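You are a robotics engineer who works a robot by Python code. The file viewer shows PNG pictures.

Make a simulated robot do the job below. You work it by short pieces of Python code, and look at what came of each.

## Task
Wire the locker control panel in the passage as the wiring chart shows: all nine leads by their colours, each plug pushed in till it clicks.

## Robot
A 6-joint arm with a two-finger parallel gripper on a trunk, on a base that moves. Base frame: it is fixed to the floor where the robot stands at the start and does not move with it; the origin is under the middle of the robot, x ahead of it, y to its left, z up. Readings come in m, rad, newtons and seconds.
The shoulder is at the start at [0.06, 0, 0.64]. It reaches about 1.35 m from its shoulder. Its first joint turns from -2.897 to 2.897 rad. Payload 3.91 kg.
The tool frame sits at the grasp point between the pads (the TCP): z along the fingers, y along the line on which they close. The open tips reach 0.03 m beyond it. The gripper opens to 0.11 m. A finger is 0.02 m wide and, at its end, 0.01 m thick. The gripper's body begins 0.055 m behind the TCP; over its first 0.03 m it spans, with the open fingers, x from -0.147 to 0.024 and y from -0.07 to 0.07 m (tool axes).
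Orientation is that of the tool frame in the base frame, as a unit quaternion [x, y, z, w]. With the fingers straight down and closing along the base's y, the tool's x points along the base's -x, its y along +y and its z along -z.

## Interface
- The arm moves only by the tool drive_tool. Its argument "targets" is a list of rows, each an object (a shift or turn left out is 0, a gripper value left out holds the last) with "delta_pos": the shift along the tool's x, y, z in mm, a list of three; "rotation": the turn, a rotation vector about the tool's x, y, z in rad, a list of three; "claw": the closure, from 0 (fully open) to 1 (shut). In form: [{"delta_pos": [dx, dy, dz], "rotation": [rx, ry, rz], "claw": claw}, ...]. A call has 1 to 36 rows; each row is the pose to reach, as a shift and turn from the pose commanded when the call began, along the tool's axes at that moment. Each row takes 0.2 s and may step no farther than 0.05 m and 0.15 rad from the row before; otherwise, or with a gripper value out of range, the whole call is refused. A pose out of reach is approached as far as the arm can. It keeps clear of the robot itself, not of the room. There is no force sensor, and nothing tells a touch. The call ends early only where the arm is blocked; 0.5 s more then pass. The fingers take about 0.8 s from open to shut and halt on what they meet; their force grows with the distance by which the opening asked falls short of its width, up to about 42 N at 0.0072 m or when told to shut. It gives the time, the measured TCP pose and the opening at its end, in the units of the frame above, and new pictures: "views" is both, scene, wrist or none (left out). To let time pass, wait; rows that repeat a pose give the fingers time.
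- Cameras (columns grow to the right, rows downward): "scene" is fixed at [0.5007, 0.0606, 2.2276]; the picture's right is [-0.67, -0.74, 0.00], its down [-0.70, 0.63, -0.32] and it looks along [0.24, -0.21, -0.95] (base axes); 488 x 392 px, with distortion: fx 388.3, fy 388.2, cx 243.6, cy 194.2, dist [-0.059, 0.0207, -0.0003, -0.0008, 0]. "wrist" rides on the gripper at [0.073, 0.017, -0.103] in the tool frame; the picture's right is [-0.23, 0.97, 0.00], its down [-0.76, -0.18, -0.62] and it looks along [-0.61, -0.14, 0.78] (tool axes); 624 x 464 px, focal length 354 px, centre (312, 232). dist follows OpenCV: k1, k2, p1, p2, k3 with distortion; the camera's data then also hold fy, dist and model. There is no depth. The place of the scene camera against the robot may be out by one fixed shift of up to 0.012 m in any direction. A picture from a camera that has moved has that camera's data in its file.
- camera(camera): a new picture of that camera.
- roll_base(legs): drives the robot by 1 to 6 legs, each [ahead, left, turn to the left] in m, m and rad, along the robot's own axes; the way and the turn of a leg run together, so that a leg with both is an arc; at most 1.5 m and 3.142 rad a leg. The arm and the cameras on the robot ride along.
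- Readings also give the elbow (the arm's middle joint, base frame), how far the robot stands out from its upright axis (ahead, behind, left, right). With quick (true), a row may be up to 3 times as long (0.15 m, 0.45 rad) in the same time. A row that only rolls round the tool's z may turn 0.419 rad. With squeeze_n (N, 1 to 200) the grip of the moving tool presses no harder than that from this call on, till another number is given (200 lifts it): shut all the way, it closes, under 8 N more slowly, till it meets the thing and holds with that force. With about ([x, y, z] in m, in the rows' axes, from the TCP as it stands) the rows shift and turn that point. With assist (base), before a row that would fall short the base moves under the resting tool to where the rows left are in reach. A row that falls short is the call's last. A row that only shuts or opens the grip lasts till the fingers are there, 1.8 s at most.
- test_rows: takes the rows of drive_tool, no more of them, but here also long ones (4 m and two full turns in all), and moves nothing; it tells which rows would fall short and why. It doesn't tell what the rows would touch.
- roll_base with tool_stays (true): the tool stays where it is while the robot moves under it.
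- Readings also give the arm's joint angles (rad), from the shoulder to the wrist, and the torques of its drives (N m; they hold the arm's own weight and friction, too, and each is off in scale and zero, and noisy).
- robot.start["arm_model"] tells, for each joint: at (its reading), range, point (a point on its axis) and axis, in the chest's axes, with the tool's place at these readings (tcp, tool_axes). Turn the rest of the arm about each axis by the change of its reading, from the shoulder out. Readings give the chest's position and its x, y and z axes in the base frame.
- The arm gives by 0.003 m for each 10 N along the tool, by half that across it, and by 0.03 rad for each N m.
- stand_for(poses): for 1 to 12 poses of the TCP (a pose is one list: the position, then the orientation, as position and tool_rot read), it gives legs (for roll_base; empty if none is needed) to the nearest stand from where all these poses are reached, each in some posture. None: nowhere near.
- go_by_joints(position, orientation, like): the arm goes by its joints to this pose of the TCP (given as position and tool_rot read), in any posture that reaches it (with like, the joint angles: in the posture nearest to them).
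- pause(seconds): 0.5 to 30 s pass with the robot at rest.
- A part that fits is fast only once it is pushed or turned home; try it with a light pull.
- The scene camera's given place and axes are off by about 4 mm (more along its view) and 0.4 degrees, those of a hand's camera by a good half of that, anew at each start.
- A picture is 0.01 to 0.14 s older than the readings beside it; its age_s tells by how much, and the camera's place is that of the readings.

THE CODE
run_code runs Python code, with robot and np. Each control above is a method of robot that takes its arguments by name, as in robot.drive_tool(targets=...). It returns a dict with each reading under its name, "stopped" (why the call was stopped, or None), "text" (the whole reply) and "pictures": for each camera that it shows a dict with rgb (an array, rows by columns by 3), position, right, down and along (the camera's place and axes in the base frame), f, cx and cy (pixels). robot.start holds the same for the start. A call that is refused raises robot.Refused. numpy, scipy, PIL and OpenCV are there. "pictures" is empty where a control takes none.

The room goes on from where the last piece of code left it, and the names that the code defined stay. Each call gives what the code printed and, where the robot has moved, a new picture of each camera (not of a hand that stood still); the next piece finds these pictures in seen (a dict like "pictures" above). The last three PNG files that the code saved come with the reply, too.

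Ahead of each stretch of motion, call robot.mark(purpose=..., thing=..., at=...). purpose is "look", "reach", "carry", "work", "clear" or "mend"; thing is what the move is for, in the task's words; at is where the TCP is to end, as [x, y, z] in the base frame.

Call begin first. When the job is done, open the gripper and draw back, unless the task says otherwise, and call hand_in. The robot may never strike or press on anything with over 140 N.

Request:
begin()

```text
The code runs in /workdir/runs/start0.
t: 0.0
position: [0.5773, 0.2224, 0.9988]
tool_rot: [0.0, 1.0, 0.0, -0.001]
width: 0.11
joint angles: [-0.405, -0.058, 0.0, 1.766, 0.0, 1.433, 0.405]
joint torques: [1.24, -21.46, 0.88, -18.6, 0.06, -0.46, 0.05]
elbow: [0.0685, 0.0055, 1.2312]
robot x, y, heading: [0.0005, -0.0009, -0.005]
stands out: [0.727, 0.305, 0.305, 0.305]
chest position: [0.0625, 0.0009, 0.6389]
chest axes: [[1.0, 0.0, -0.0026], [0.0, 1.0, -0.0007], [0.0026, 0.0007, 1.0]]
at 0 s; pictures: scene, wrist
```

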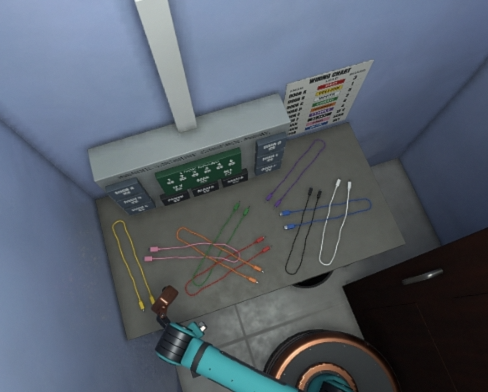

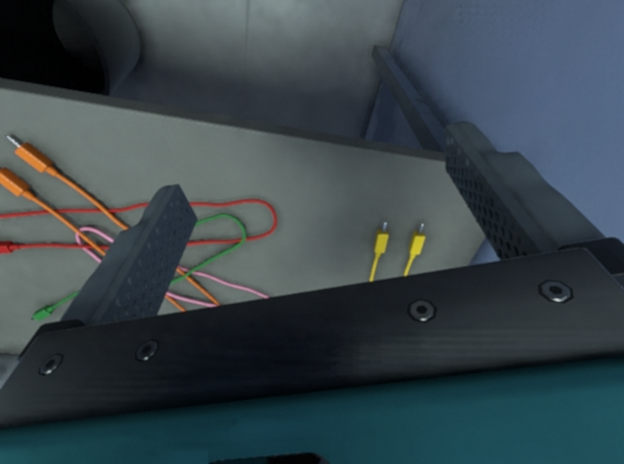

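```python
import numpy as np, cv2
from PIL import Image
s=robot.start
for k,v in s.items():
    if k!='pictures': print(k, v)
for k,p in s['pictures'].items():
    print(k,{a:b for a,b in p.items() if a!='rgb'})
im=s['pictures']['scene']['rgb']
Image.fromarray(im).resize((488*3,392*3),Image.LANCZOS).save('a.png')
Image.fromarray(im[50:150,275:385]).resize((1100,1000),Image.LANCZOS).save('b.png')
Image.fromarray(im[120:230,90:300]).resize((1470,770),Image.LANCZOS).save('c.png')
```

```text
stopped None
text t: 0.0
position: [0.5773, 0.2224, 0.9988]
tool_rot: [0.0, 1.0, 0.0, -0.001]
width: 0.11
joint angles: [-0.405, -0.058, 0.0, 1.766, 0.0, 1.433, 0.405]
joint torques: [1.24, -21.46, 0.88, -18.6, 0.06, -0.46, 0.05]
elbow: [0.0685, 0.0055, 1.2312]
robot x, y, heading: [0.0005, -0.0009, -0.005]
stands out: [0.727, 0.305, 0.305, 0.305]
chest position: [0.0625, 0.0009, 0.6389]
chest axes: [[1.0, 0.0, -0.0026], [0.0, 1.0, -0.0007], [0.0026, 0.0007, 1.0]]
t 0.0
position [0.5773, 0.2224, 0.9988]
tool_rot [0.0, 1.0, 0.0, -0.001]
width 0.11
joint angles [-0.405, -0.058, 0.0, 1.766, 0.0, 1.433, 0.405]
joint torques [1.24, -21.46, 0.88, -18.6, 0.06, -0.46, 0.05]
elbow [0.0685, 0.0055, 1.2312]
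robot x, y, heading [0.0005, -0.0009, -0.005]
stands out [0.727, 0.305, 0.305, 0.305]
chest position [0.0625, 0.0009, 0.6389]
chest axes [[1.0, 0.0, -0.0026], [0.0, 1.0, -0.0007], [0.0026, 0.0007, 1.0]]
arm_model {'at': [-0.40474, -0.05829, 0.0, 1.76558, -0.0007, 1.43292, 0.40492], 'range': [[-2.86234, 2.86234], [-1.46608, 2.05949], [0.0, 0.0], [0.03491, 2.56563], [-2.86234, 2.86234], [-2.00713, 2.00713], [-3.00197, 3.00197]], 'point': [[-0.0013, -0.0003, -0.1493], [-0.0017, -0.0005, 0.0007], [-0.0117, -0.0047, 0.1782], [0.0074, 0.0037, 0.5952], [0.1726, 0.0745, 0.6177], [0.5116, 0.2197, 0.5681], [0.5119, 0.2197, 0.4981]], 'axis': [[0.0026, 0.0007, -1.0], [-0.3938, 0.9192, -0.0004], [0.0, 0.0, 0.0], [-0.3938, 0.9192, -0.0004], [0.911, 0.3903, -0.1333], [-0.3939, 0.9191, -0.001], [0.0043, 0.0007, -1.0]], 'slides': [False, False, False, False, False, False, False], 'tcp': [0.5125, 0.2198, 0.3631], 'tool_axes': [[-1.0, 0.0001, -0.0043], [0.0001, 1.0, 0.0007], [0.0043, 0.0007, -1.0]]}
scene {'position': array([0.5007, 0.0606, 2.2276]), 'right': array([-0.6689, -0.7433,  0.    ]), 'down': array([-0.7045,  0.634 , -0.319 ]), 'along': array([ 0.2371, -0.2134, -0.9478]), 'f': 388.3, 'cx': 243.6, 'cy': 194.2, 'fy': 388.2, 'dist': array([-0.059 ,  0.0207, -0.0003, -0.0008,  0.    ]), 'model': 'radial', 'age_s': 0.107}
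wrist {'position': array([0.5051, 0.2383, 1.1031]), 'right': array([ 0.2267,  0.9739, -0.0012]), 'down': array([ 0.7627, -0.1768,  0.6221]), 'along': array([ 0.6058, -0.1419, -0.7829]), 'f': 353.9, 'cx': 312.0, 'cy': 232.0, 'age_s': 0.113}
at 0 s; pictures: a.png, b.png, c.png
```

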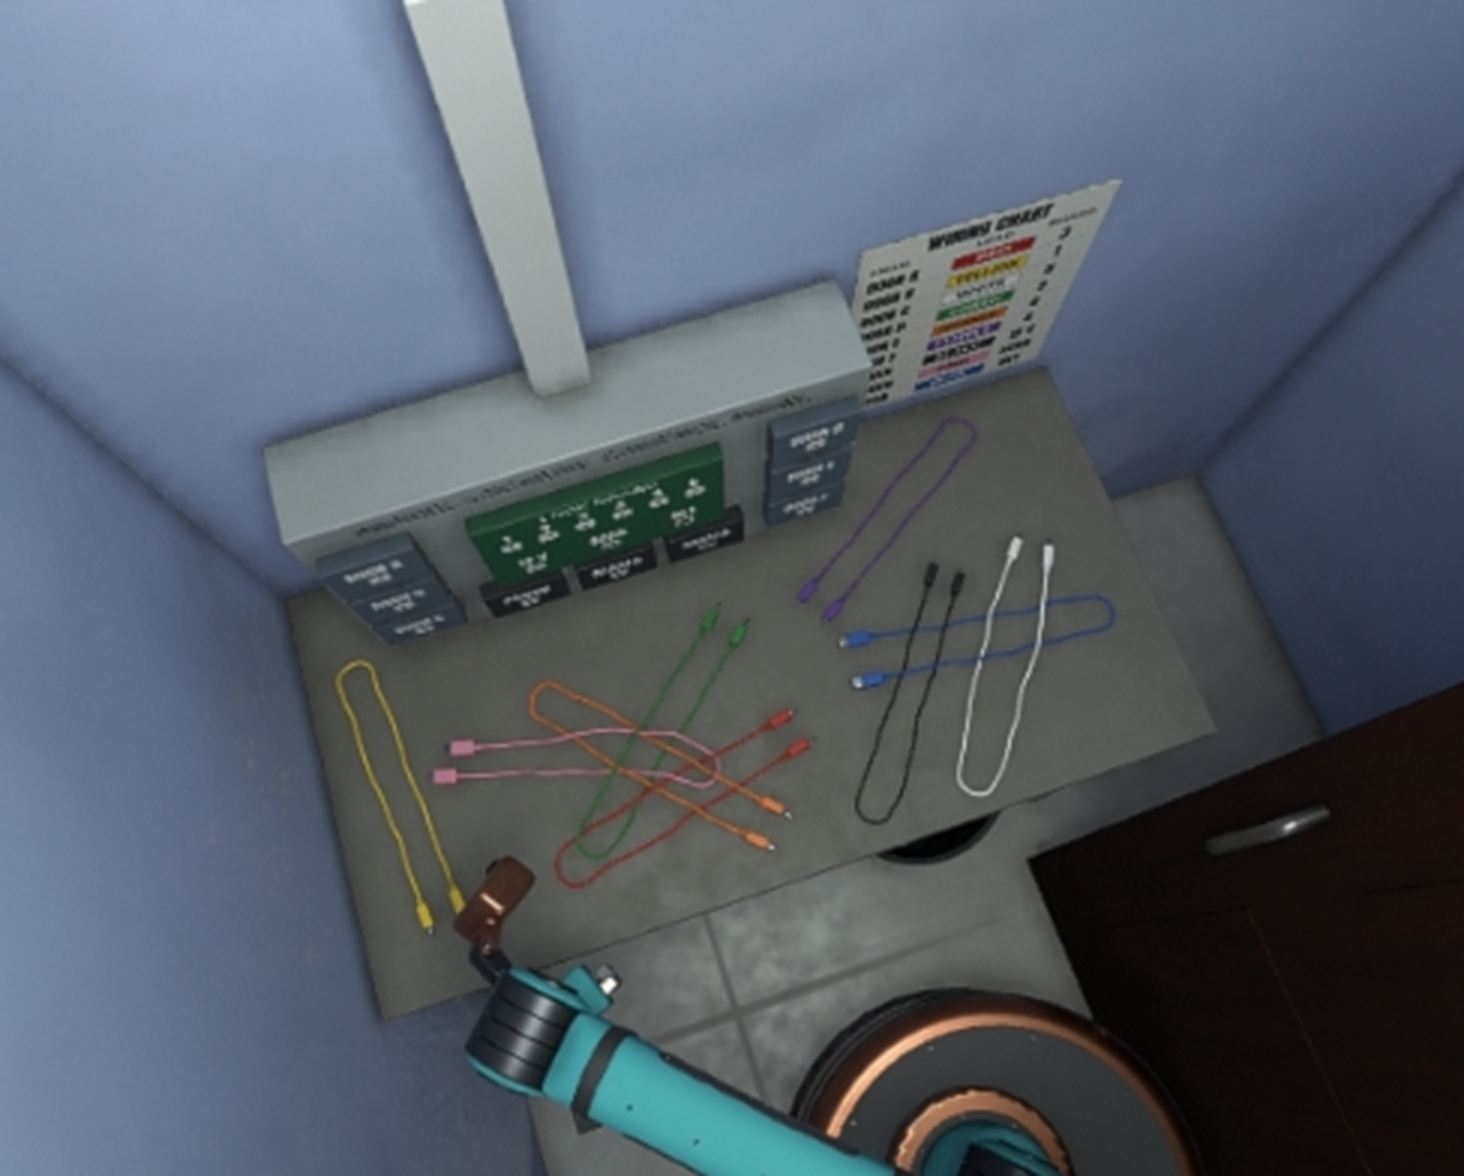

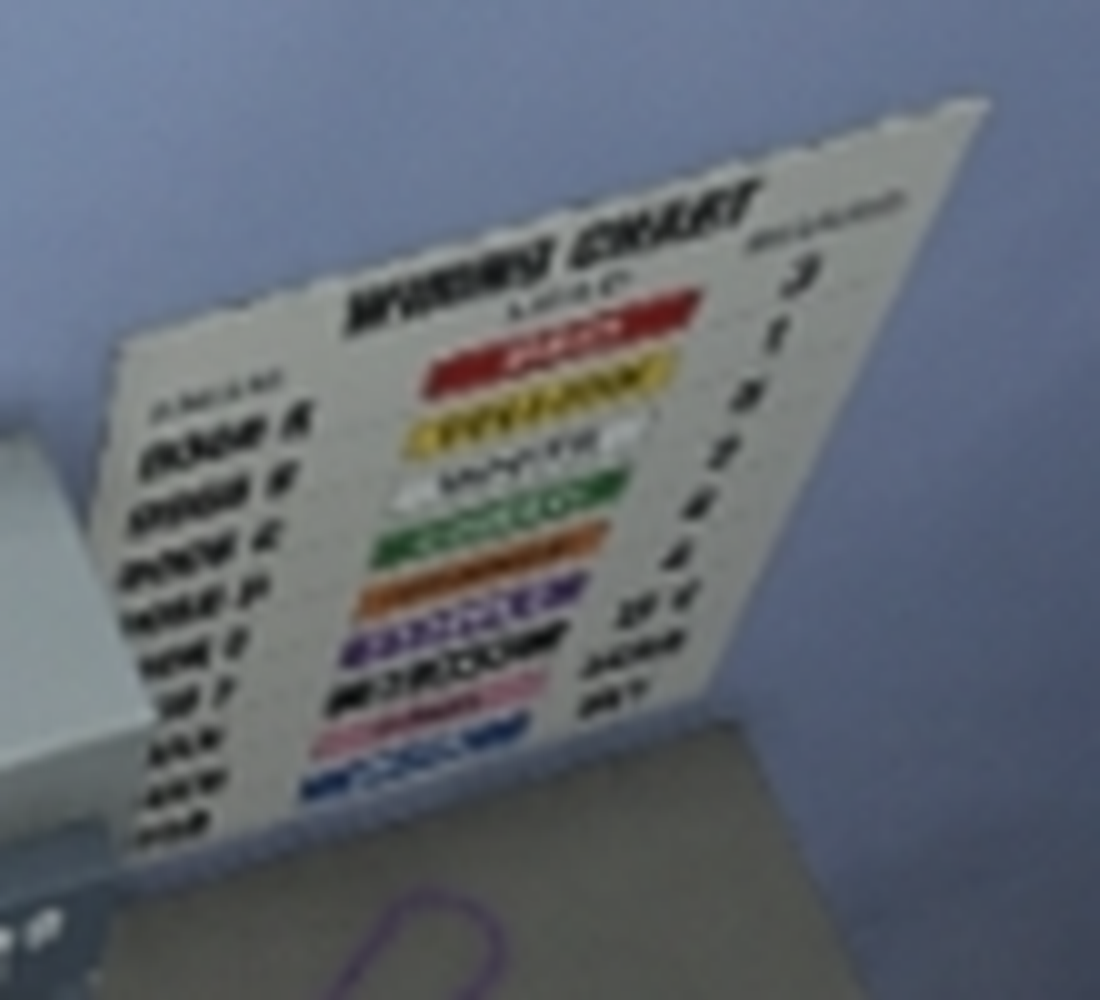

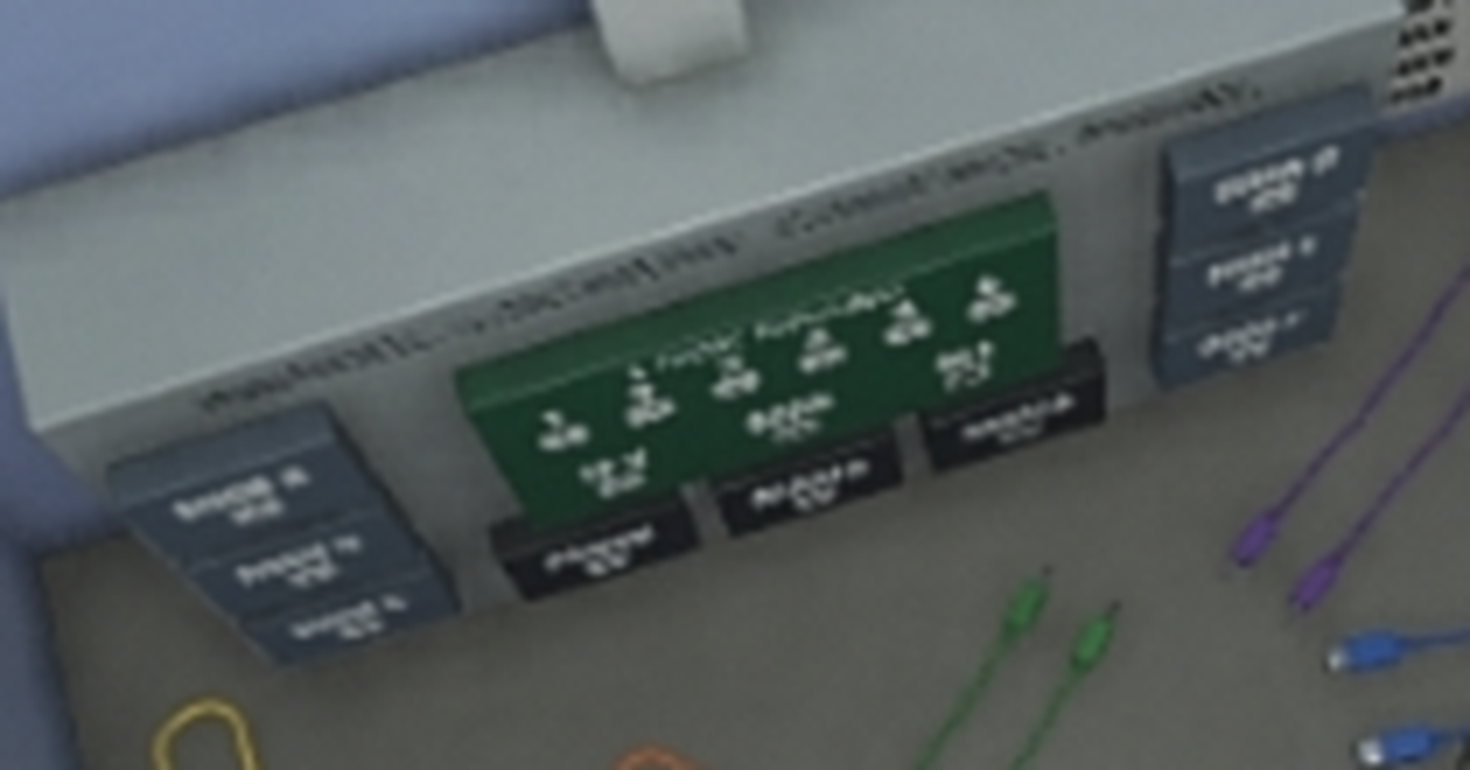

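```python
from scipy.spatial.transform import Rotation as Rot
np.set_printoptions(precision=4,suppress=True,linewidth=160)
def Kof(p):
    return np.array([[p['f'],0,p['cx']],[0,p.get('fy',p['f']),p['cy']],[0,0,1.]])
def Rc(p): return np.stack([p['right'],p['down'],p['along']],1)
def ray(p,uv):
    uv=np.array(uv,float).reshape(-1,1,2)
    n=cv2.undistortPoints(uv,Kof(p),np.array(p.get('dist',np.zeros(5)),float)).reshape(-1,2)
    d=np.c_[n,np.ones(len(n))]@Rc(p).T
    d/=np.linalg.norm(d,axis=1)[:,None]
    return d[0] if len(d)==1 else d
def proj(p,X):
    X=np.array(X,float).reshape(-1,3)
    c=(X-p['position'])@Rc(p)
    uv,_=cv2.projectPoints(c,np.zeros(3),np.zeros(3),Kof(p),np.array(p.get('dist',np.zeros(5)),float))
    uv=uv.reshape(-1,2)
    return uv[0] if len(uv)==1 else uv
def hit(p,uv,z=None,P0=None,n=None):
    if z is not None: P0=np.array([0,0,z]); n=np.array([0,0,1.])
    d=ray(p,uv); t=((P0-p['position'])@n)/(d@n)
    return p['position']+d*np.array(t)[...,None]
def tri(obs):
    A=np.zeros((3,3));b=np.zeros(3)
    for p,uv in obs:
        d=ray(p,uv);M=np.eye(3)-np.outer(d,d);A+=M;b+=M@p['position']
    X=np.linalg.solve(A,b)
    return X,[proj(p,X)-uv for p,uv in obs]
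S0=s['pictures']['scene'];W0=s['pictures']['wrist']
def crop(p,x0,y0,x1,y1,k,name,grid=0,gain=1):
    im=p['rgb'] if isinstance(p,dict) else p
    c=im[y0:y1,x0:x1]
    c=cv2.resize(c,None,fx=k,fy=k,interpolation=cv2.INTER_CUBIC)
    if gain!=1: c=(255*(c/255.)**(1/gain)).astype(np.uint8)
    if grid:
        c=c.copy()
        for x in range((x0//grid+1)*grid,x1,grid):
            X=int((x-x0+0.5)*k); cv2.line(c,(X,0),(X,8),(255,255,0),1); cv2.putText(c,str(x),(X-12,20),0,0.4,(255,255,0),1)
        for y in range((y0//grid+1)*grid,y1,grid):
            Y=int((y-y0+0.5)*k); cv2.line(c,(0,Y),(8,Y),(255,255,0),1); cv2.putText(c,str(y),(10,Y+4),0,0.4,(255,255,0),1)
    Image.fromarray(c).save(name)
for nm,a,b in [('y1',(424/3-.33,914/3-.33),(418,244)),('y2',(457/3-.33,898/3-.33),(382,243)),('o1',(757/3-.33,840/3-.33),(33,158)),('o2',(774/3-.33,805/3-.33),(10,182)),('g',(738/3-.33,634/3-.33),(44,313)),('redloop',(562/3,875/3),(276,222))]:
    print(nm,tri([(S0,a),(W0,b)]))
crop(W0,0,100,312,332,4,'a.png',20)
crop(W0,312,100,624,332,4,'b.png',20)
```

```text
y1 (array([0.7975, 0.2948, 0.7842]), [array([-0.7734,  0.7043]), array([-3.1732,  0.3422])])
y2 (array([0.7865, 0.2535, 0.7834]), [array([-0.8722,  0.6013]), array([-3.1988,  0.0174])])
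o1 (array([ 0.5969, -0.0659,  0.7855]), [array([-0.3148, -0.2131]), array([-1.1919, -1.1438])])
o2 (array([ 0.615 , -0.1101,  0.7839]), [array([-0.4418, -0.2838]), array([-1.6696, -1.4418])])
g (array([ 0.8079, -0.2236,  0.7826]), [array([-0.5801, -0.1834]), array([-1.5991, -0.8531])])
redloop (array([0.7228, 0.1414, 0.7882]), [array([-1.3658,  0.2168]), array([-4.2431, -1.4944])])
at 0 s; pictures: a.png, b.png
```

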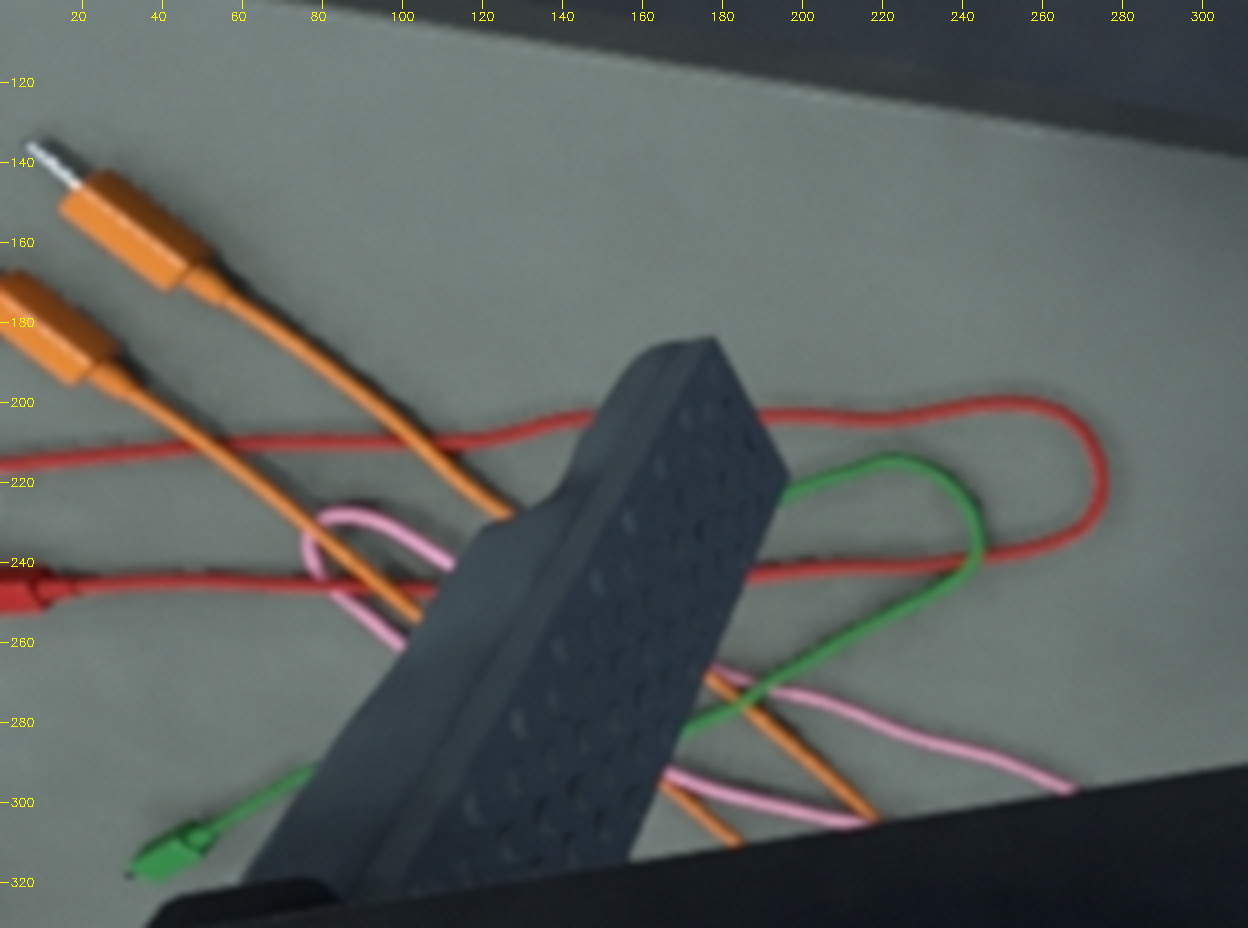

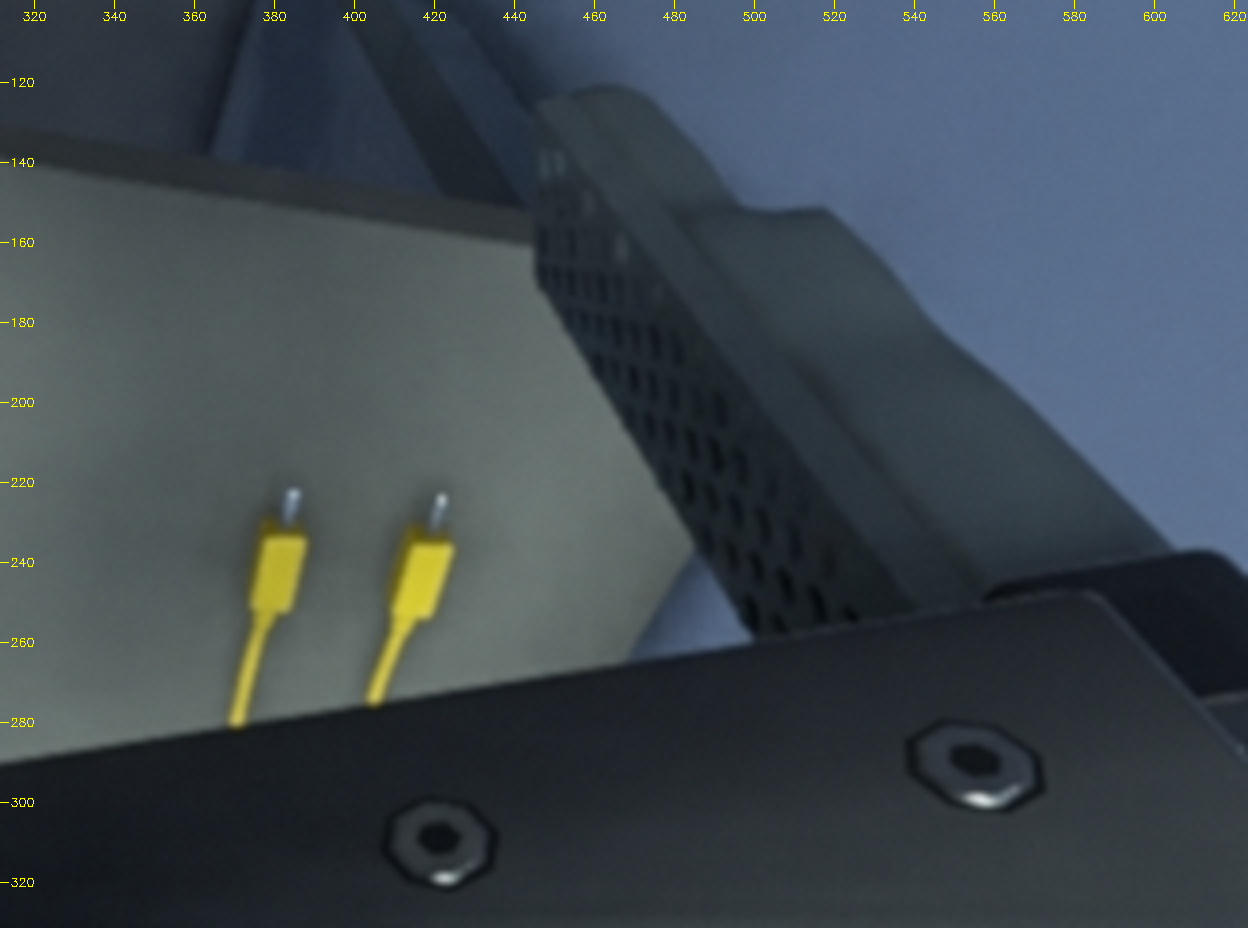

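```python
def u3(x,y): return ((x+.5)/3-.5,(y+.5)/3-.5)
ZT=0.777
cs=[hit(S0,u3(*q),z=ZT) for q in [(385,1018),(1214,731),(1046,367),(288,598)]]
print(np.array(cs))
for a,b in [(0,1),(3,2),(0,3),(1,2)]:
    d=cs[b]-cs[a];print(np.linalg.norm(d),np.degrees(np.arctan2(d[1],d[0])))
# floor features
for q in [(1197,476),(1030,860),(1325,738),(1464,683),(1087,1005)]: print(q,hit(S0,u3(*q),z=0))
```

```text
[[ 0.7349  0.4001  0.777 ]
 [ 0.3051 -0.5901  0.777 ]
 [ 0.8066 -0.8115  0.777 ]
 [ 1.2399  0.1822  0.777 ]]
1.0794735545012681 -113.46070978365945
1.0840695626865082 -113.55634732560894
0.5499799323767799 -23.3366828553974
0.5481796953152637 -23.81649517562621
(1197, 476) [ 0.5805 -1.3286  0.    ]
(1030, 860) [ 0.2745 -0.4909  0.    ]
(1325, 738) [ 0.0415 -1.0923  0.    ]
(1464, 683) [-0.0809 -1.3916  0.    ]
(1087, 1005) [ 0.0235 -0.3802  0.    ]
at 0 s; pictures: none, as the robot has not moved
```

```python
TH=np.radians(-23.55)
def setW(th):
    global TH,RW
    TH=th; RW=Rot.from_euler('z',th).as_matrix()
setW(TH)
def B(X): return np.array(X,float)@RW.T   # room -> base
def Wf(X): return np.array(X,float)@RW    # base -> room
print(Wf(cs))
def ortho(p,O,a,b,na,nb,res,name=None):
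    # image col along a, row along b (room coords)
    i,j=np.meshgrid(np.arange(na),np.arange(nb))
    X=np.array(O)+res*(i[...,None]*np.array(a)+j[...,None]*np.array(b))
    Xb=B(X.reshape(-1,3))
    c=(Xb-p['position'])@Rc(p)
    x=c[:,0]/c[:,2];y=c[:,1]/c[:,2]
    if 'dist' in p:
        k1,k2,p1,p2,k3=p['dist'];r2=x*x+y*y;g=1+k1*r2+k2*r2**2+k3*r2**3
        x,y=x*g+2*p1*x*y+p2*(r2+2*x*x),y*g+p1*(r2+2*y*y)+2*p2*x*y
    u=p['f']*x+p['cx'];v=p.get('fy',p['f'])*y+p['cy']
    u[c[:,2]<=0]=-100
    im=cv2.remap(p['rgb'],u.reshape(nb,na).astype(np.float32),v.reshape(nb,na).astype(np.float32),cv2.INTER_CUBIC)
    if name: Image.fromarray(im).save(name)
    return im
def top(p,name,z=None,X0=0.45,X1=1.1,Y0=-0.45,Y1=0.7,res=0.0008,g=0.05,gain=1):
    z=ZT+0.005 if z is None else z
    im=ortho(p,[X1,Y1,z],[0,-1,0],[-1,0,0],int((Y1-Y0)/res),int((X1-X0)/res),res).copy()
    if gain!=1: im=(255*(im/255.)**(1/gain)).astype(np.uint8)
    for y in np.arange(np.ceil(Y0/g)*g,Y1,g):
        c=int(round((Y1-y)/res));cv2.line(im,(c,0),(c,8),(255,255,0),1);cv2.putText(im,'%.2f'%y,(c-16,20),0,0.4,(255,255,0),1)
    for x in np.arange(np.ceil(X0/g)*g,X1,g):
        r=int(round((X1-x)/res));cv2.line(im,(0,r),(8,r),(255,255,0),1);cv2.putText(im,'%.2f'%x,(10,r+4),0,0.4,(255,255,0),1)
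    if name: Image.fromarray(im).save(name)
    return im
def front(p,name,X,Y0=-0.45,Y1=0.7,Z0=0.75,Z1=1.25,res=0.0008,g=0.05,gain=1):
    im=ortho(p,[X,Y1,Z1],[0,-1,0],[0,0,-1],int((Y1-Y0)/res),int((Z1-Z0)/res),res).copy()
    if gain!=1: im=(255*(im/255.)**(1/gain)).astype(np.uint8)
    for y in np.arange(np.ceil(Y0/g)*g,Y1,g):
        c=int(round((Y1-y)/res));cv2.line(im,(c,0),(c,8),(255,255,0),1);cv2.putText(im,'%.2f'%y,(c-16,20),0,0.4,(255,255,0),1)
    for x in np.arange(np.ceil(Z0/g)*g,Z1,g):
        r=int(round((Z1-x)/res));cv2.line(im,(0,r),(8,r),(255,255,0),1);cv2.putText(im,'%.2f'%x,(10,r+4),0,0.4,(255,255,0),1)
    if name: Image.fromarray(im).save(name)
    return im
top(S0,'a.png')
front(S0,'b.png',1.064)
def hitW(p,uv,X=None,z=None,Y=None):
    if z is not None: return Wf(hit(p,uv,z=z))
    if X is not None: return Wf(hit(p,uv,P0=B([X,0,0]),n=B([1,0,0])))
    return Wf(hit(p,uv,P0=B([0,Y,0]),n=B([0,1,0])))
a=hitW(S0,u3(263,448),X=1.064);b=hitW(S0,u3(836,282),X=1.064);print(a,b)
print(hitW(S0,u3(283,541),z=a[2]),hitW(S0,u3(871,363),z=b[2]))
print(Wf(S0['position']),Wf(s['position']))
for q in [(1197,476),(1030,860),(1325,738),(1464,683),(1087,1005)]: print(q,hitW(S0,u3(*q),z=0),hitW(S0,u3(*q),z=1.0))
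```

```text
[[ 0.5138  0.6604  0.777 ]
 [ 0.5155 -0.4191  0.777 ]
 [ 1.0637 -0.4216  0.777 ]
 [ 1.0638  0.6624  0.777 ]]
[1.064  0.5477 1.1602] [ 1.064  -0.0715  1.1565]
[0.9576 0.5479 1.1602] [ 0.9606 -0.0723  1.1565]
[0.4348 0.2556 2.2276] [0.4404 0.4345 0.9988]
(1197, 476) [ 1.063 -0.986  0.   ] [ 0.781  -0.4286  1.    ]
(1030, 860) [ 0.4478 -0.3404  0.    ] [ 0.4419 -0.0728  1.    ]
(1325, 738) [ 0.4745 -0.9847  0.    ] [ 0.4567 -0.4279  1.    ]
(1464, 683) [ 0.4819 -1.308   0.    ] [ 0.4607 -0.6061  1.    ]
(1087, 1005) [ 0.1735 -0.3391  0.    ] [ 0.2908 -0.0721  1.    ]
at 0 s; pictures: a.png, b.png
```

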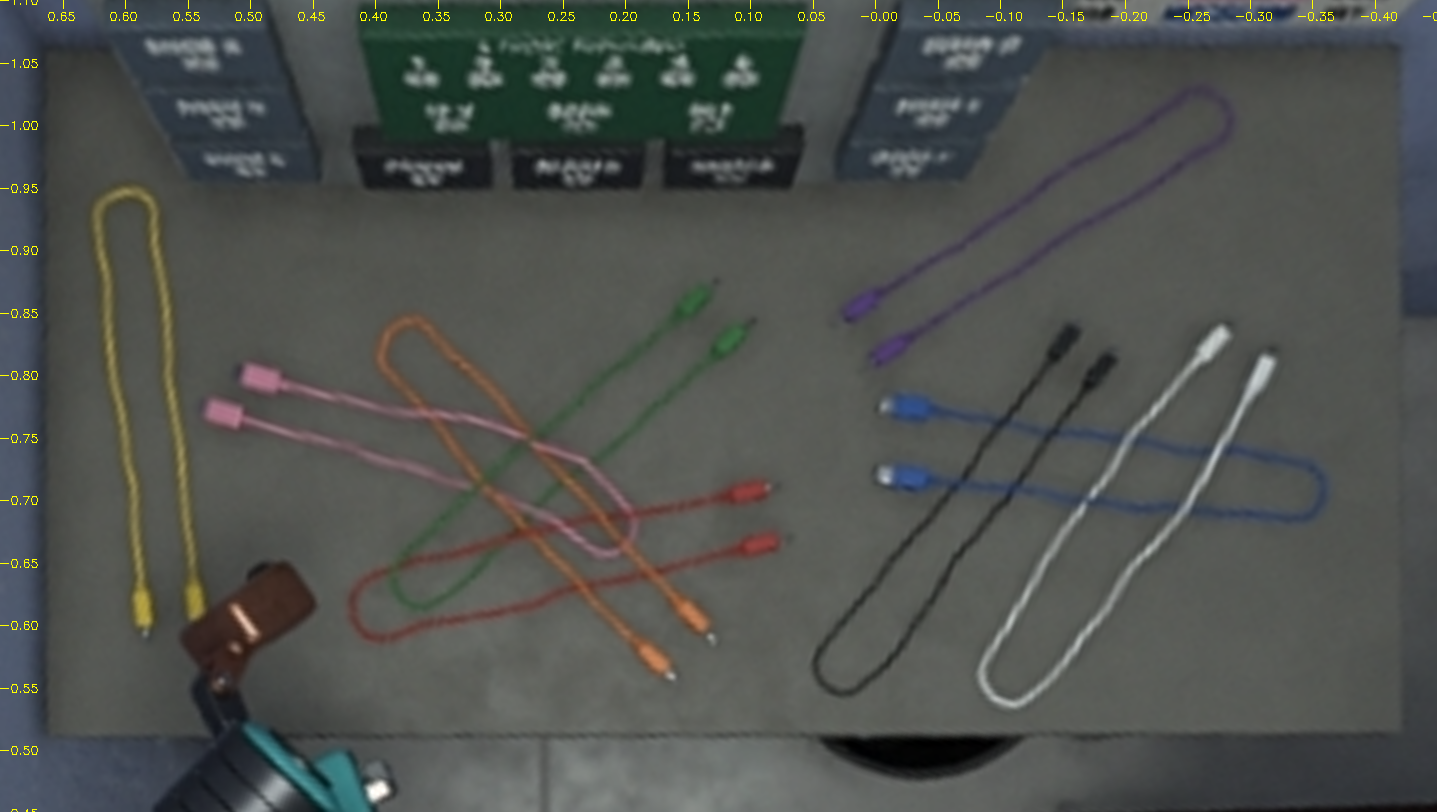

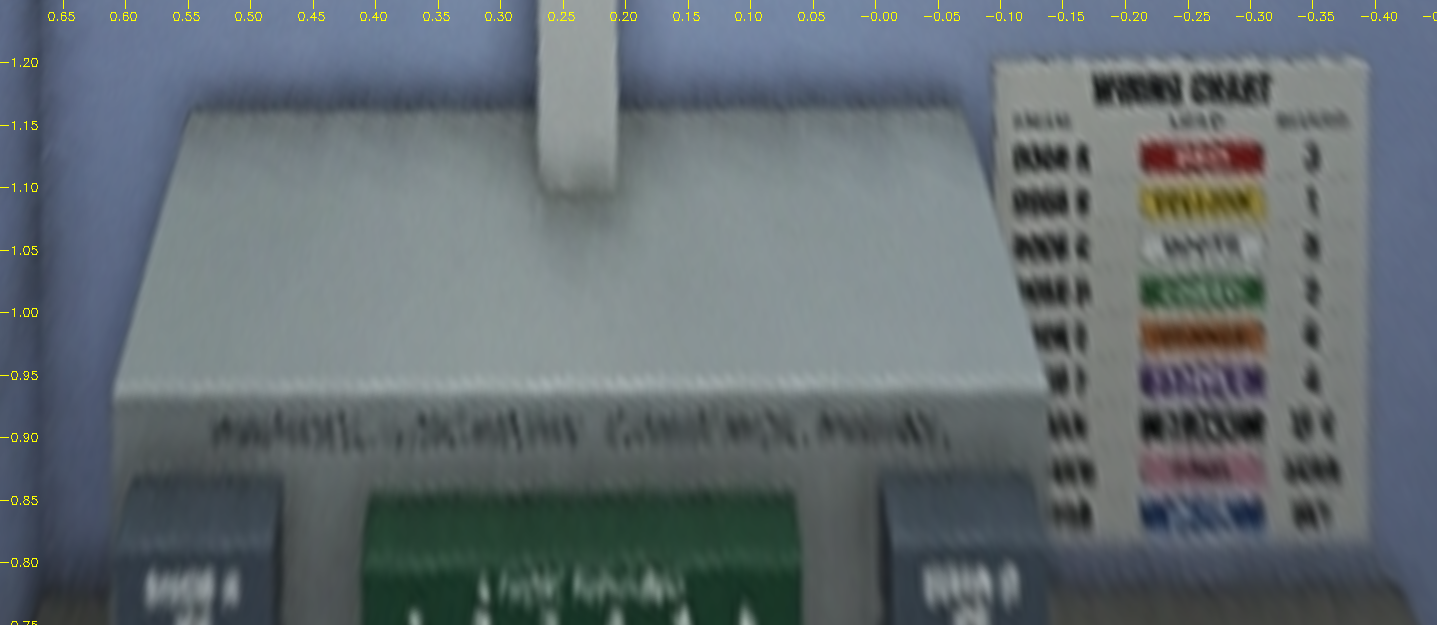

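```python
ims=[robot.camera(camera='scene') for i in range(6)]
print(ims[0].keys())
def pic(r,c): return r['pictures'][c]
avg=np.mean([pic(r,'scene')['rgb'].astype(float) for r in ims],0)
SA=dict(S0);SA['rgb']=avg.astype(np.uint8)
front(SA,'a.png',0.935,Y0=-0.1,Y1=0.58,Z0=0.75,Z1=1.2,res=0.0005)
front(SA,'b.png',1.063,Y0=-0.42,Y1=-0.07,Z0=0.78,Z1=1.22,res=0.0004)
top(SA,'c.png',X0=0.53,X1=0.9,Y0=0.03,Y1=0.55,res=0.0004,gain=1.3)
```

```text
dict_keys(['stopped', 'text', 'taken', 'pictures'])
at 0 s; pictures: a.png, b.png, c.png
```

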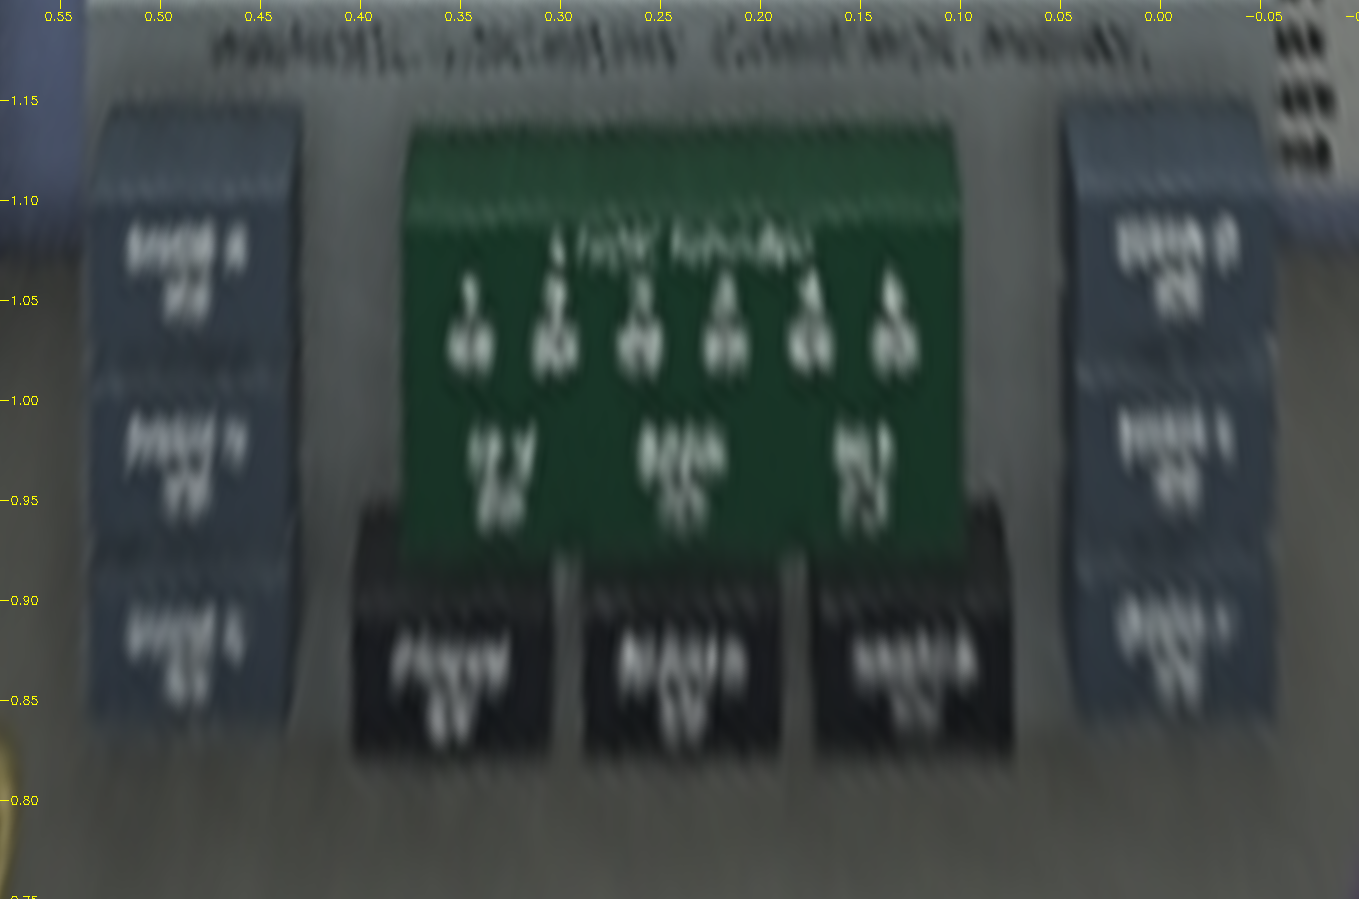

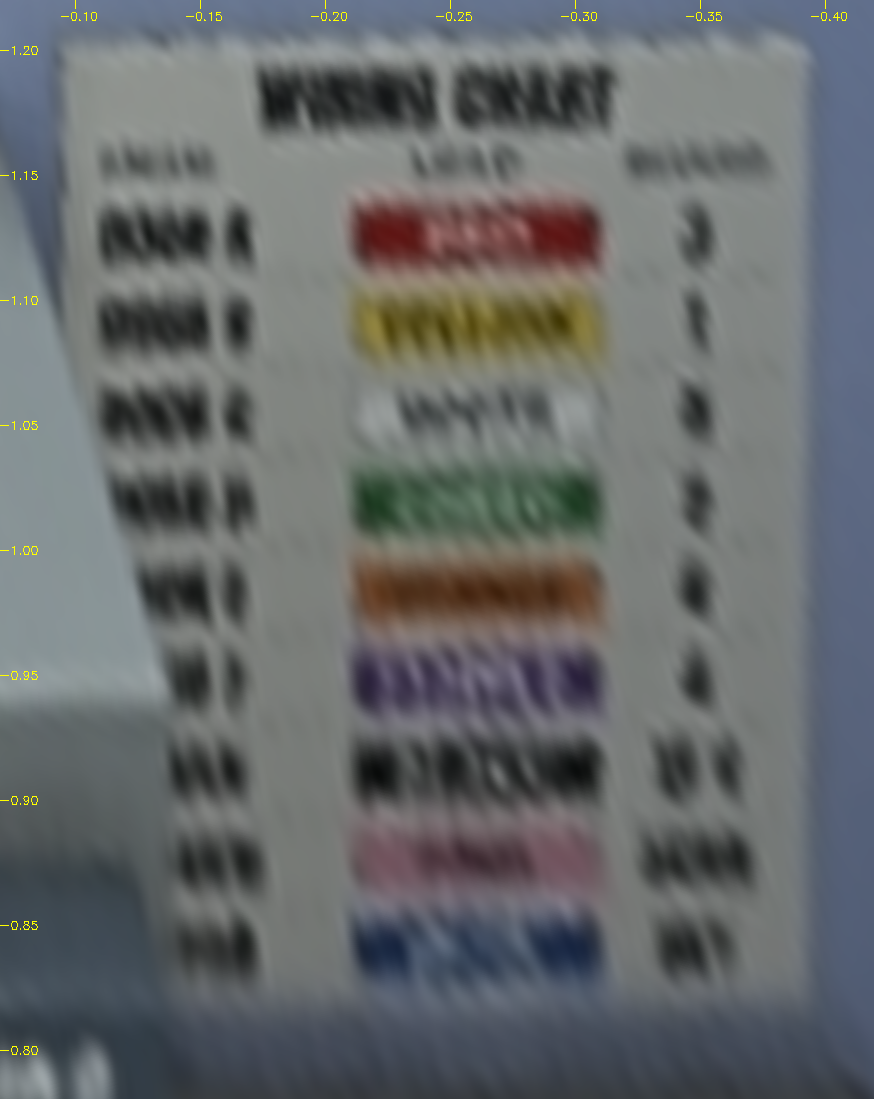

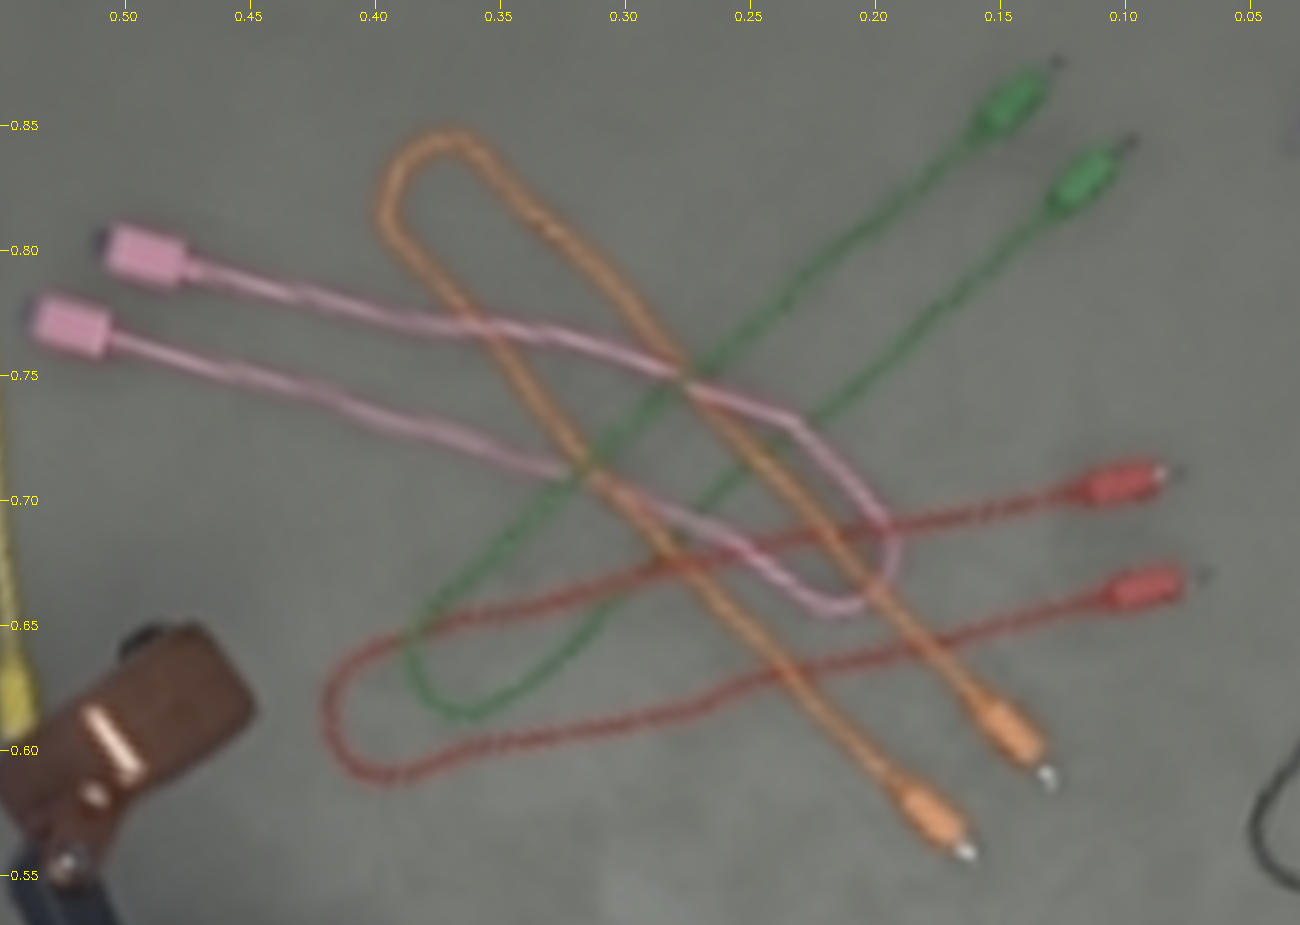

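```python
def pose(r): return np.array(r['position']),Rot.from_quat(r['tool_rot']).as_matrix()
def overlay(p,r,pts,box,k,name,gain=1.3,segs=()):
    P,R=pose(r)
    x0,y0,x1,y1=box
    c=cv2.resize(p['rgb'][y0:y1,x0:x1],None,fx=k,fy=k,interpolation=cv2.INTER_CUBIC)
    c=(255*(c/255.)**(1/gain)).astype(np.uint8)
    f=lambda q: tuple(int(round(a)) for a in (proj(p,P+R@np.array(q))-[x0,y0]+.5)*k)
    for q in pts:
        cv2.circle(c,f(q),3,(255,255,0),-1);cv2.putText(c,str(q),f(q),0,0.4,(255,255,0),1)
    for a,b in segs: cv2.line(c,f(a),f(b),(255,0,0),1)
    Image.fromarray(c).save(name)
overlay(SA,s,[(0,0,0),(-0.147,0,-0.055),(-0.147,0,-0.085),(0.073,0.017,-0.103),(0,0,-0.205),(0,0.055,0.03),(0,-0.055,0.03)],(140,275,230,385),10,'a.png')
AM=s['arm_model']
Q0=np.array(AM['at']);PT=np.array(AM['point']);AX=np.array(AM['axis']);RNG=np.array(AM['range'])
TCP0=np.array(AM['tcp']);RT0=np.array(AM['tool_axes']).T
CH=[np.array(s['chest position']),np.array(s['chest axes']).T]
def fk(q,ch=None,allp=False):
    ch=CH if ch is None else ch
    R=np.eye(3);t=np.zeros(3);pts=[];axs=[]
    for i in range(7):
        pts.append(R@PT[i]+t);axs.append(R@AX[i])
        if i==2: continue
        a=AX[i]/np.linalg.norm(AX[i])
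        Ri=Rot.from_rotvec(a*(q[i]-Q0[i])).as_matrix()
        t=t+R@(PT[i]-Ri@PT[i]);R=R@Ri
    P=ch[0]+ch[1]@(R@TCP0+t);Rt=ch[1]@R@RT0
    if allp: return P,Rt,np.array(pts)@ch[1].T+ch[0],np.array(axs)@ch[1].T
    return P,Rt
print(fk(np.array(s['joint angles']),allp=True))
```

```text
(array([0.5758, 0.2212, 1.0001]), array([[-1.    ,  0.    ,  0.0007],
       [ 0.    ,  1.    ,  0.0003],
       [-0.0007,  0.0003, -1.    ]]), array([[ 0.0608,  0.0005,  0.4896],
       [ 0.0608,  0.0004,  0.6396],
       [ 0.0513, -0.0037,  0.8171],
       [ 0.0716,  0.0051,  1.2341],
       [ 0.2369,  0.076 ,  1.256 ],
       [ 0.5757,  0.2212,  1.2051],
       [ 0.5757,  0.2212,  1.1351]]), array([[ 0.    ,  0.    , -1.    ],
       [-0.394 ,  0.9191, -0.    ],
       [ 0.    ,  0.    ,  0.    ],
       [-0.394 ,  0.9191, -0.    ],
       [ 0.9105,  0.3904, -0.1366],
       [-0.3941,  0.919 ,  0.0001],
       [ 0.0007,  0.0003, -1.    ]]))
at 0 s; pictures: a.png
```

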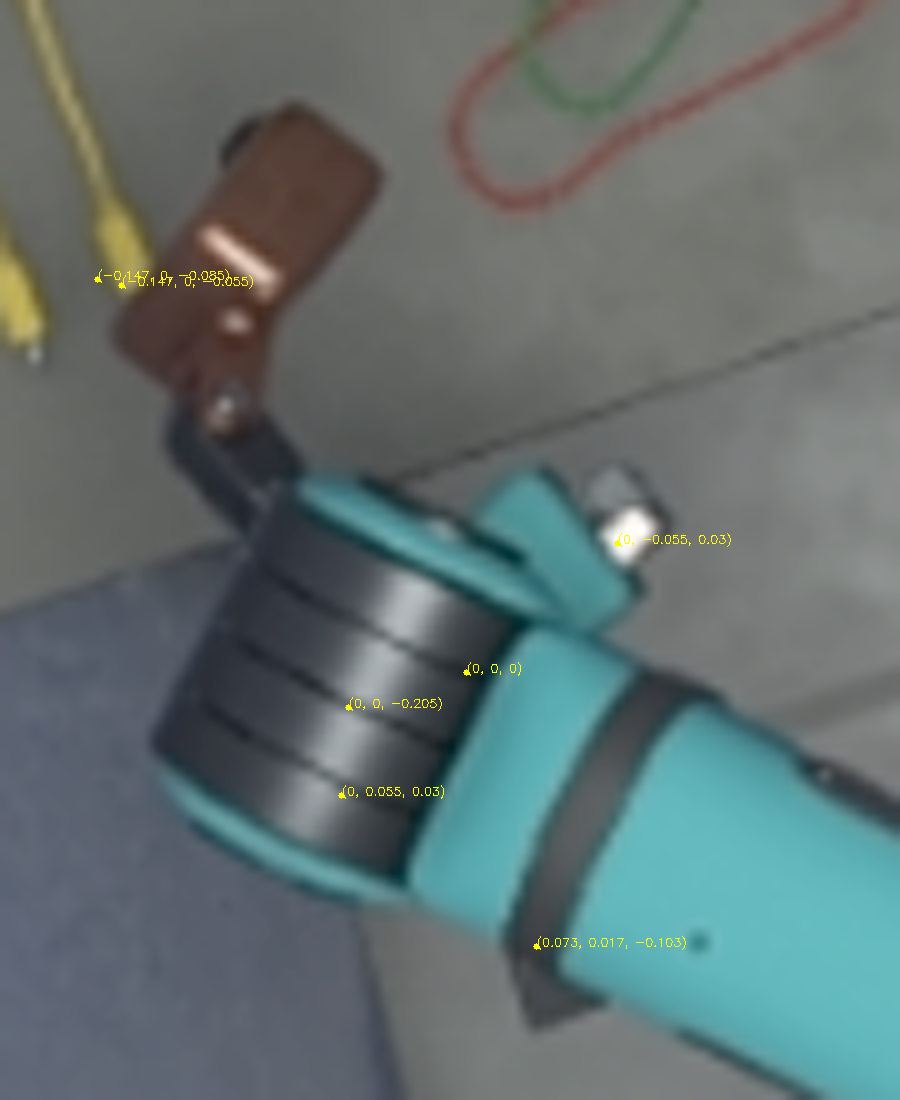

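```python
from scipy.spatial.transform import Slerp, RotationSpline
from scipy.interpolate import CubicSpline, PchipInterpolator
import pickle
JI=[0,1,3,4,5,6]
def ik(P,R,q0,it=60):
    q=np.array(q0,float)
    for k in range(it):
        p,r,pts,axs=fk(q,allp=True)
        e=np.r_[P-p,Rot.from_matrix(R@r.T).as_rotvec()]
        if np.linalg.norm(e)<1e-5: break
        J=np.array([np.r_[np.cross(axs[i],p-pts[i]),axs[i]] for i in JI]).T
        dq=np.linalg.solve(J.T@J+1e-5*np.eye(6),J.T@e)
        m=np.abs(dq).max()
        if m>0.3: dq*=0.3/m
        q[JI]+=dq
    return q,np.linalg.norm(e)
def lim(q): return min(min(q[i]-RNG[i,0],RNG[i,1]-q[i]) for i in JI)
def Rz(a): return Rot.from_euler('z',a,degrees=True).as_matrix()
def Ry(a): return Rot.from_euler('y',a,degrees=True).as_matrix()
def Rx(a): return Rot.from_euler('x',a,degrees=True).as_matrix()
# room-frame orientations; plug points along +X before yaw
def oriB(yaw,phi,roll=0,pitch=0): return Rz(yaw)@Ry(pitch)@Rx(roll)@Ry(-phi)@np.diag([1.,-1,-1])
def oriA(yaw,phi,roll=0,pitch=0): return Rz(yaw)@Ry(pitch)@Rx(roll)@Ry(-phi)@np.diag([-1.,1,-1])
def oriS(yaw,down): return Rz(yaw)@Ry(down)@np.array([[0,-1,0],[0,0,-1],[1,0,0.]]).T
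CMD=[np.array(s['position']),Rot.from_quat(s['tool_rot']).as_matrix()]
LAST=s; LOG=[]
def cmdW(): return Wf(CMD[0]),RW.T@CMD[1]
def measW(r=None):
    P,R=pose(LAST if r is None else r); return Wf(P),RW.T@R
def plan(wps,vmax=0.045,wmax=0.135,n=None,ease=2.0):
    # wps: list of (P,R) in room frame; smooth path from the commanded pose
    P0,R0=cmdW()
    Ps=np.array([P0]+[np.array(w[0],float) for w in wps]);Rs=Rot.from_matrix(np.array([R0]+[w[1] for w in wps]))
    seg=[max(np.linalg.norm(Ps[i+1]-Ps[i])/vmax,(Rs[i+1]*Rs[i].inv()).magnitude()/wmax,1e-3) for i in range(len(wps))]
    t=np.r_[0,np.cumsum(seg)]
    fp=PchipInterpolator(t,Ps);fr=Slerp(t,Rs)
    tt=np.linspace(0,t[-1],400);pp=fp(tt);rr=fr(tt)
    ds=np.maximum(np.linalg.norm(np.diff(pp,axis=0),axis=1)/vmax,(rr[1:]*rr[:-1].inv()).magnitude()/wmax)+1e-9
    S=np.r_[0,np.cumsum(ds)];L=S[-1]
    N=int(np.ceil(L+min(ease,np.sqrt(L)*ease/2))) if n is None else n
    N=max(N,1);e=min(N-L if N>L else 0,N/2.)
    x=np.linspace(0,N,2001);v=np.minimum(1,np.minimum(x,N-x)/max(e,1e-6));c=np.r_[0,np.cumsum((v[1:]+v[:-1])/2)];c=c/c[-1]*L
    ti=np.interp(np.interp(np.arange(1,N+1),x,c),S,tt);ti=np.clip(ti,0,t[-1]);ti[-1]=t[-1]
    return [(fp(a),fr(a).as_matrix()) for a in ti]
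def rows_of(path,claw=None):
    P0,R0=cmdW();rows=[]
    for i,(P,R) in enumerate(path):
        row={'delta_pos':[float(a) for a in 1000*(R0.T@(P-P0))],'rotation':[float(a) for a in Rot.from_matrix(R0.T@R).as_rotvec()]}
        if claw is not None:
            c=claw[i] if hasattr(claw,'__len__') else claw
            if c is not None: row['claw']=float(c)
        rows.append(row)
    return rows
def chk(path,q=None,v=False):
    q=np.array(LAST['joint angles']) if q is None else q
    qs=[q]
    for P,R in path:
        q,e=ik(B(P),RW@R,q);qs.append(q)
        if e>1e-3: print('ik fail',P,e)
    qs=np.array(qs)
    if v: print(qs)
    print('rows',len(path),'min margin %.3f'%min(lim(q) for q in qs),'max dq %.2f'%np.abs(np.diff(qs,axis=0)).max(),'end',qs[-1])
    return qs
def run(path,claw=None,views='both',**kw):
    global LAST
    if claw is not None and not hasattr(claw,'__len__'): claw=[claw]*len(path)
    while len(path):
        k=len(path) if len(path)<=36 else (len(path)+1)//2 if len(path)<=72 else 36
        a,path=path[:k],path[k:]
        c=None
        if claw is not None: c,claw=claw[:k],claw[k:]
        args=dict(targets=rows_of(a,c),**kw)
        if views and not len(path): args['views']=views
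        r=robot.drive_tool(**args)
        LAST=r;CMD[0]=B(a[-1][0]);CMD[1]=RW@a[-1][1]
        LOG.append((r,CMD[0].copy(),CMD[1].copy()))
        if r['stopped']:
            print('STOPPED',r['stopped']);print(r['text']);CMD[0],CMD[1]=pose(r);raise RuntimeError('stopped')
    P,R=measW(r);Pc,Rc_=cmdW()
    print('t %.1f'%r['t'],'P',P,'err mm',1000*(P-Pc),'rot err deg',np.degrees(Rot.from_matrix(R@Rc_.T).as_rotvec()),'w',r['width'])
    return r
def mark(purpose,thing,P): robot.mark(purpose=purpose,thing=thing,at=[float(a) for a in B(P)])
pa=plan([([0.62,0.34,1.05],oriS(-22,15))]);qs=chk(pa)
print(robot.test_rows(targets=rows_of(pa))['text'])
qB=np.array([-0.4,0.3,0,1.6,0,1,-2.9])
for Y,Z in [(0.485,0.85),(0.485,1.05),(0.345,1.03),(0.24,0.94),(0.13,1.03),(0.122,0.84),(-0.01,0.85),(-0.01,1.05)]:
    q,e=ik(B([0.905,Y,Z+0.02]),RW@oriB(0,30),qB);print(Y,Z,q,e)
```

```text
rows 14 min margin 0.567 max dq 0.14 end [-0.3855 -0.0586  0.      1.9549 -1.4287  1.1254  0.241 ]
every row is in reach
0.485 0.85 [-0.1413  0.52    0.      1.288  -0.3399  0.9058 -2.4365] 8.306972639764924e-09
0.485 1.05 [-0.1413  0.5347  0.      0.8976 -0.2788  1.2642 -2.5652] 5.392556885708136e-06
0.345 1.03 [ 0.0059  0.387   0.      1.1654 -0.2217  1.1115 -2.6864] 3.0584386449246515e-07
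0.24 0.94 [ 0.1304  0.3203  0.      1.4263 -0.1783  0.8964 -2.785 ] 1.5908160362238704e-06
0.13 1.03 [ 0.271   0.2761  0.      1.3242 -0.0819  1.0237 -2.9775] 1.7027911924681956e-08
0.122 0.84 [ 0.2815  0.3114  0.      1.6246 -0.1019  0.6884 -2.9505] 9.138523375485365e-09
-0.01 0.85 [ 0.4574  0.2979  0.      1.6248  0.0361  0.6962 -3.2096] 3.5374803890901115e-06
-0.01 1.05 [ 0.4574  0.2666  0.      1.3006  0.0267  1.0516 -3.1951] 7.0046417013165136e-06
at 0 s; pictures: scene, wrist
```

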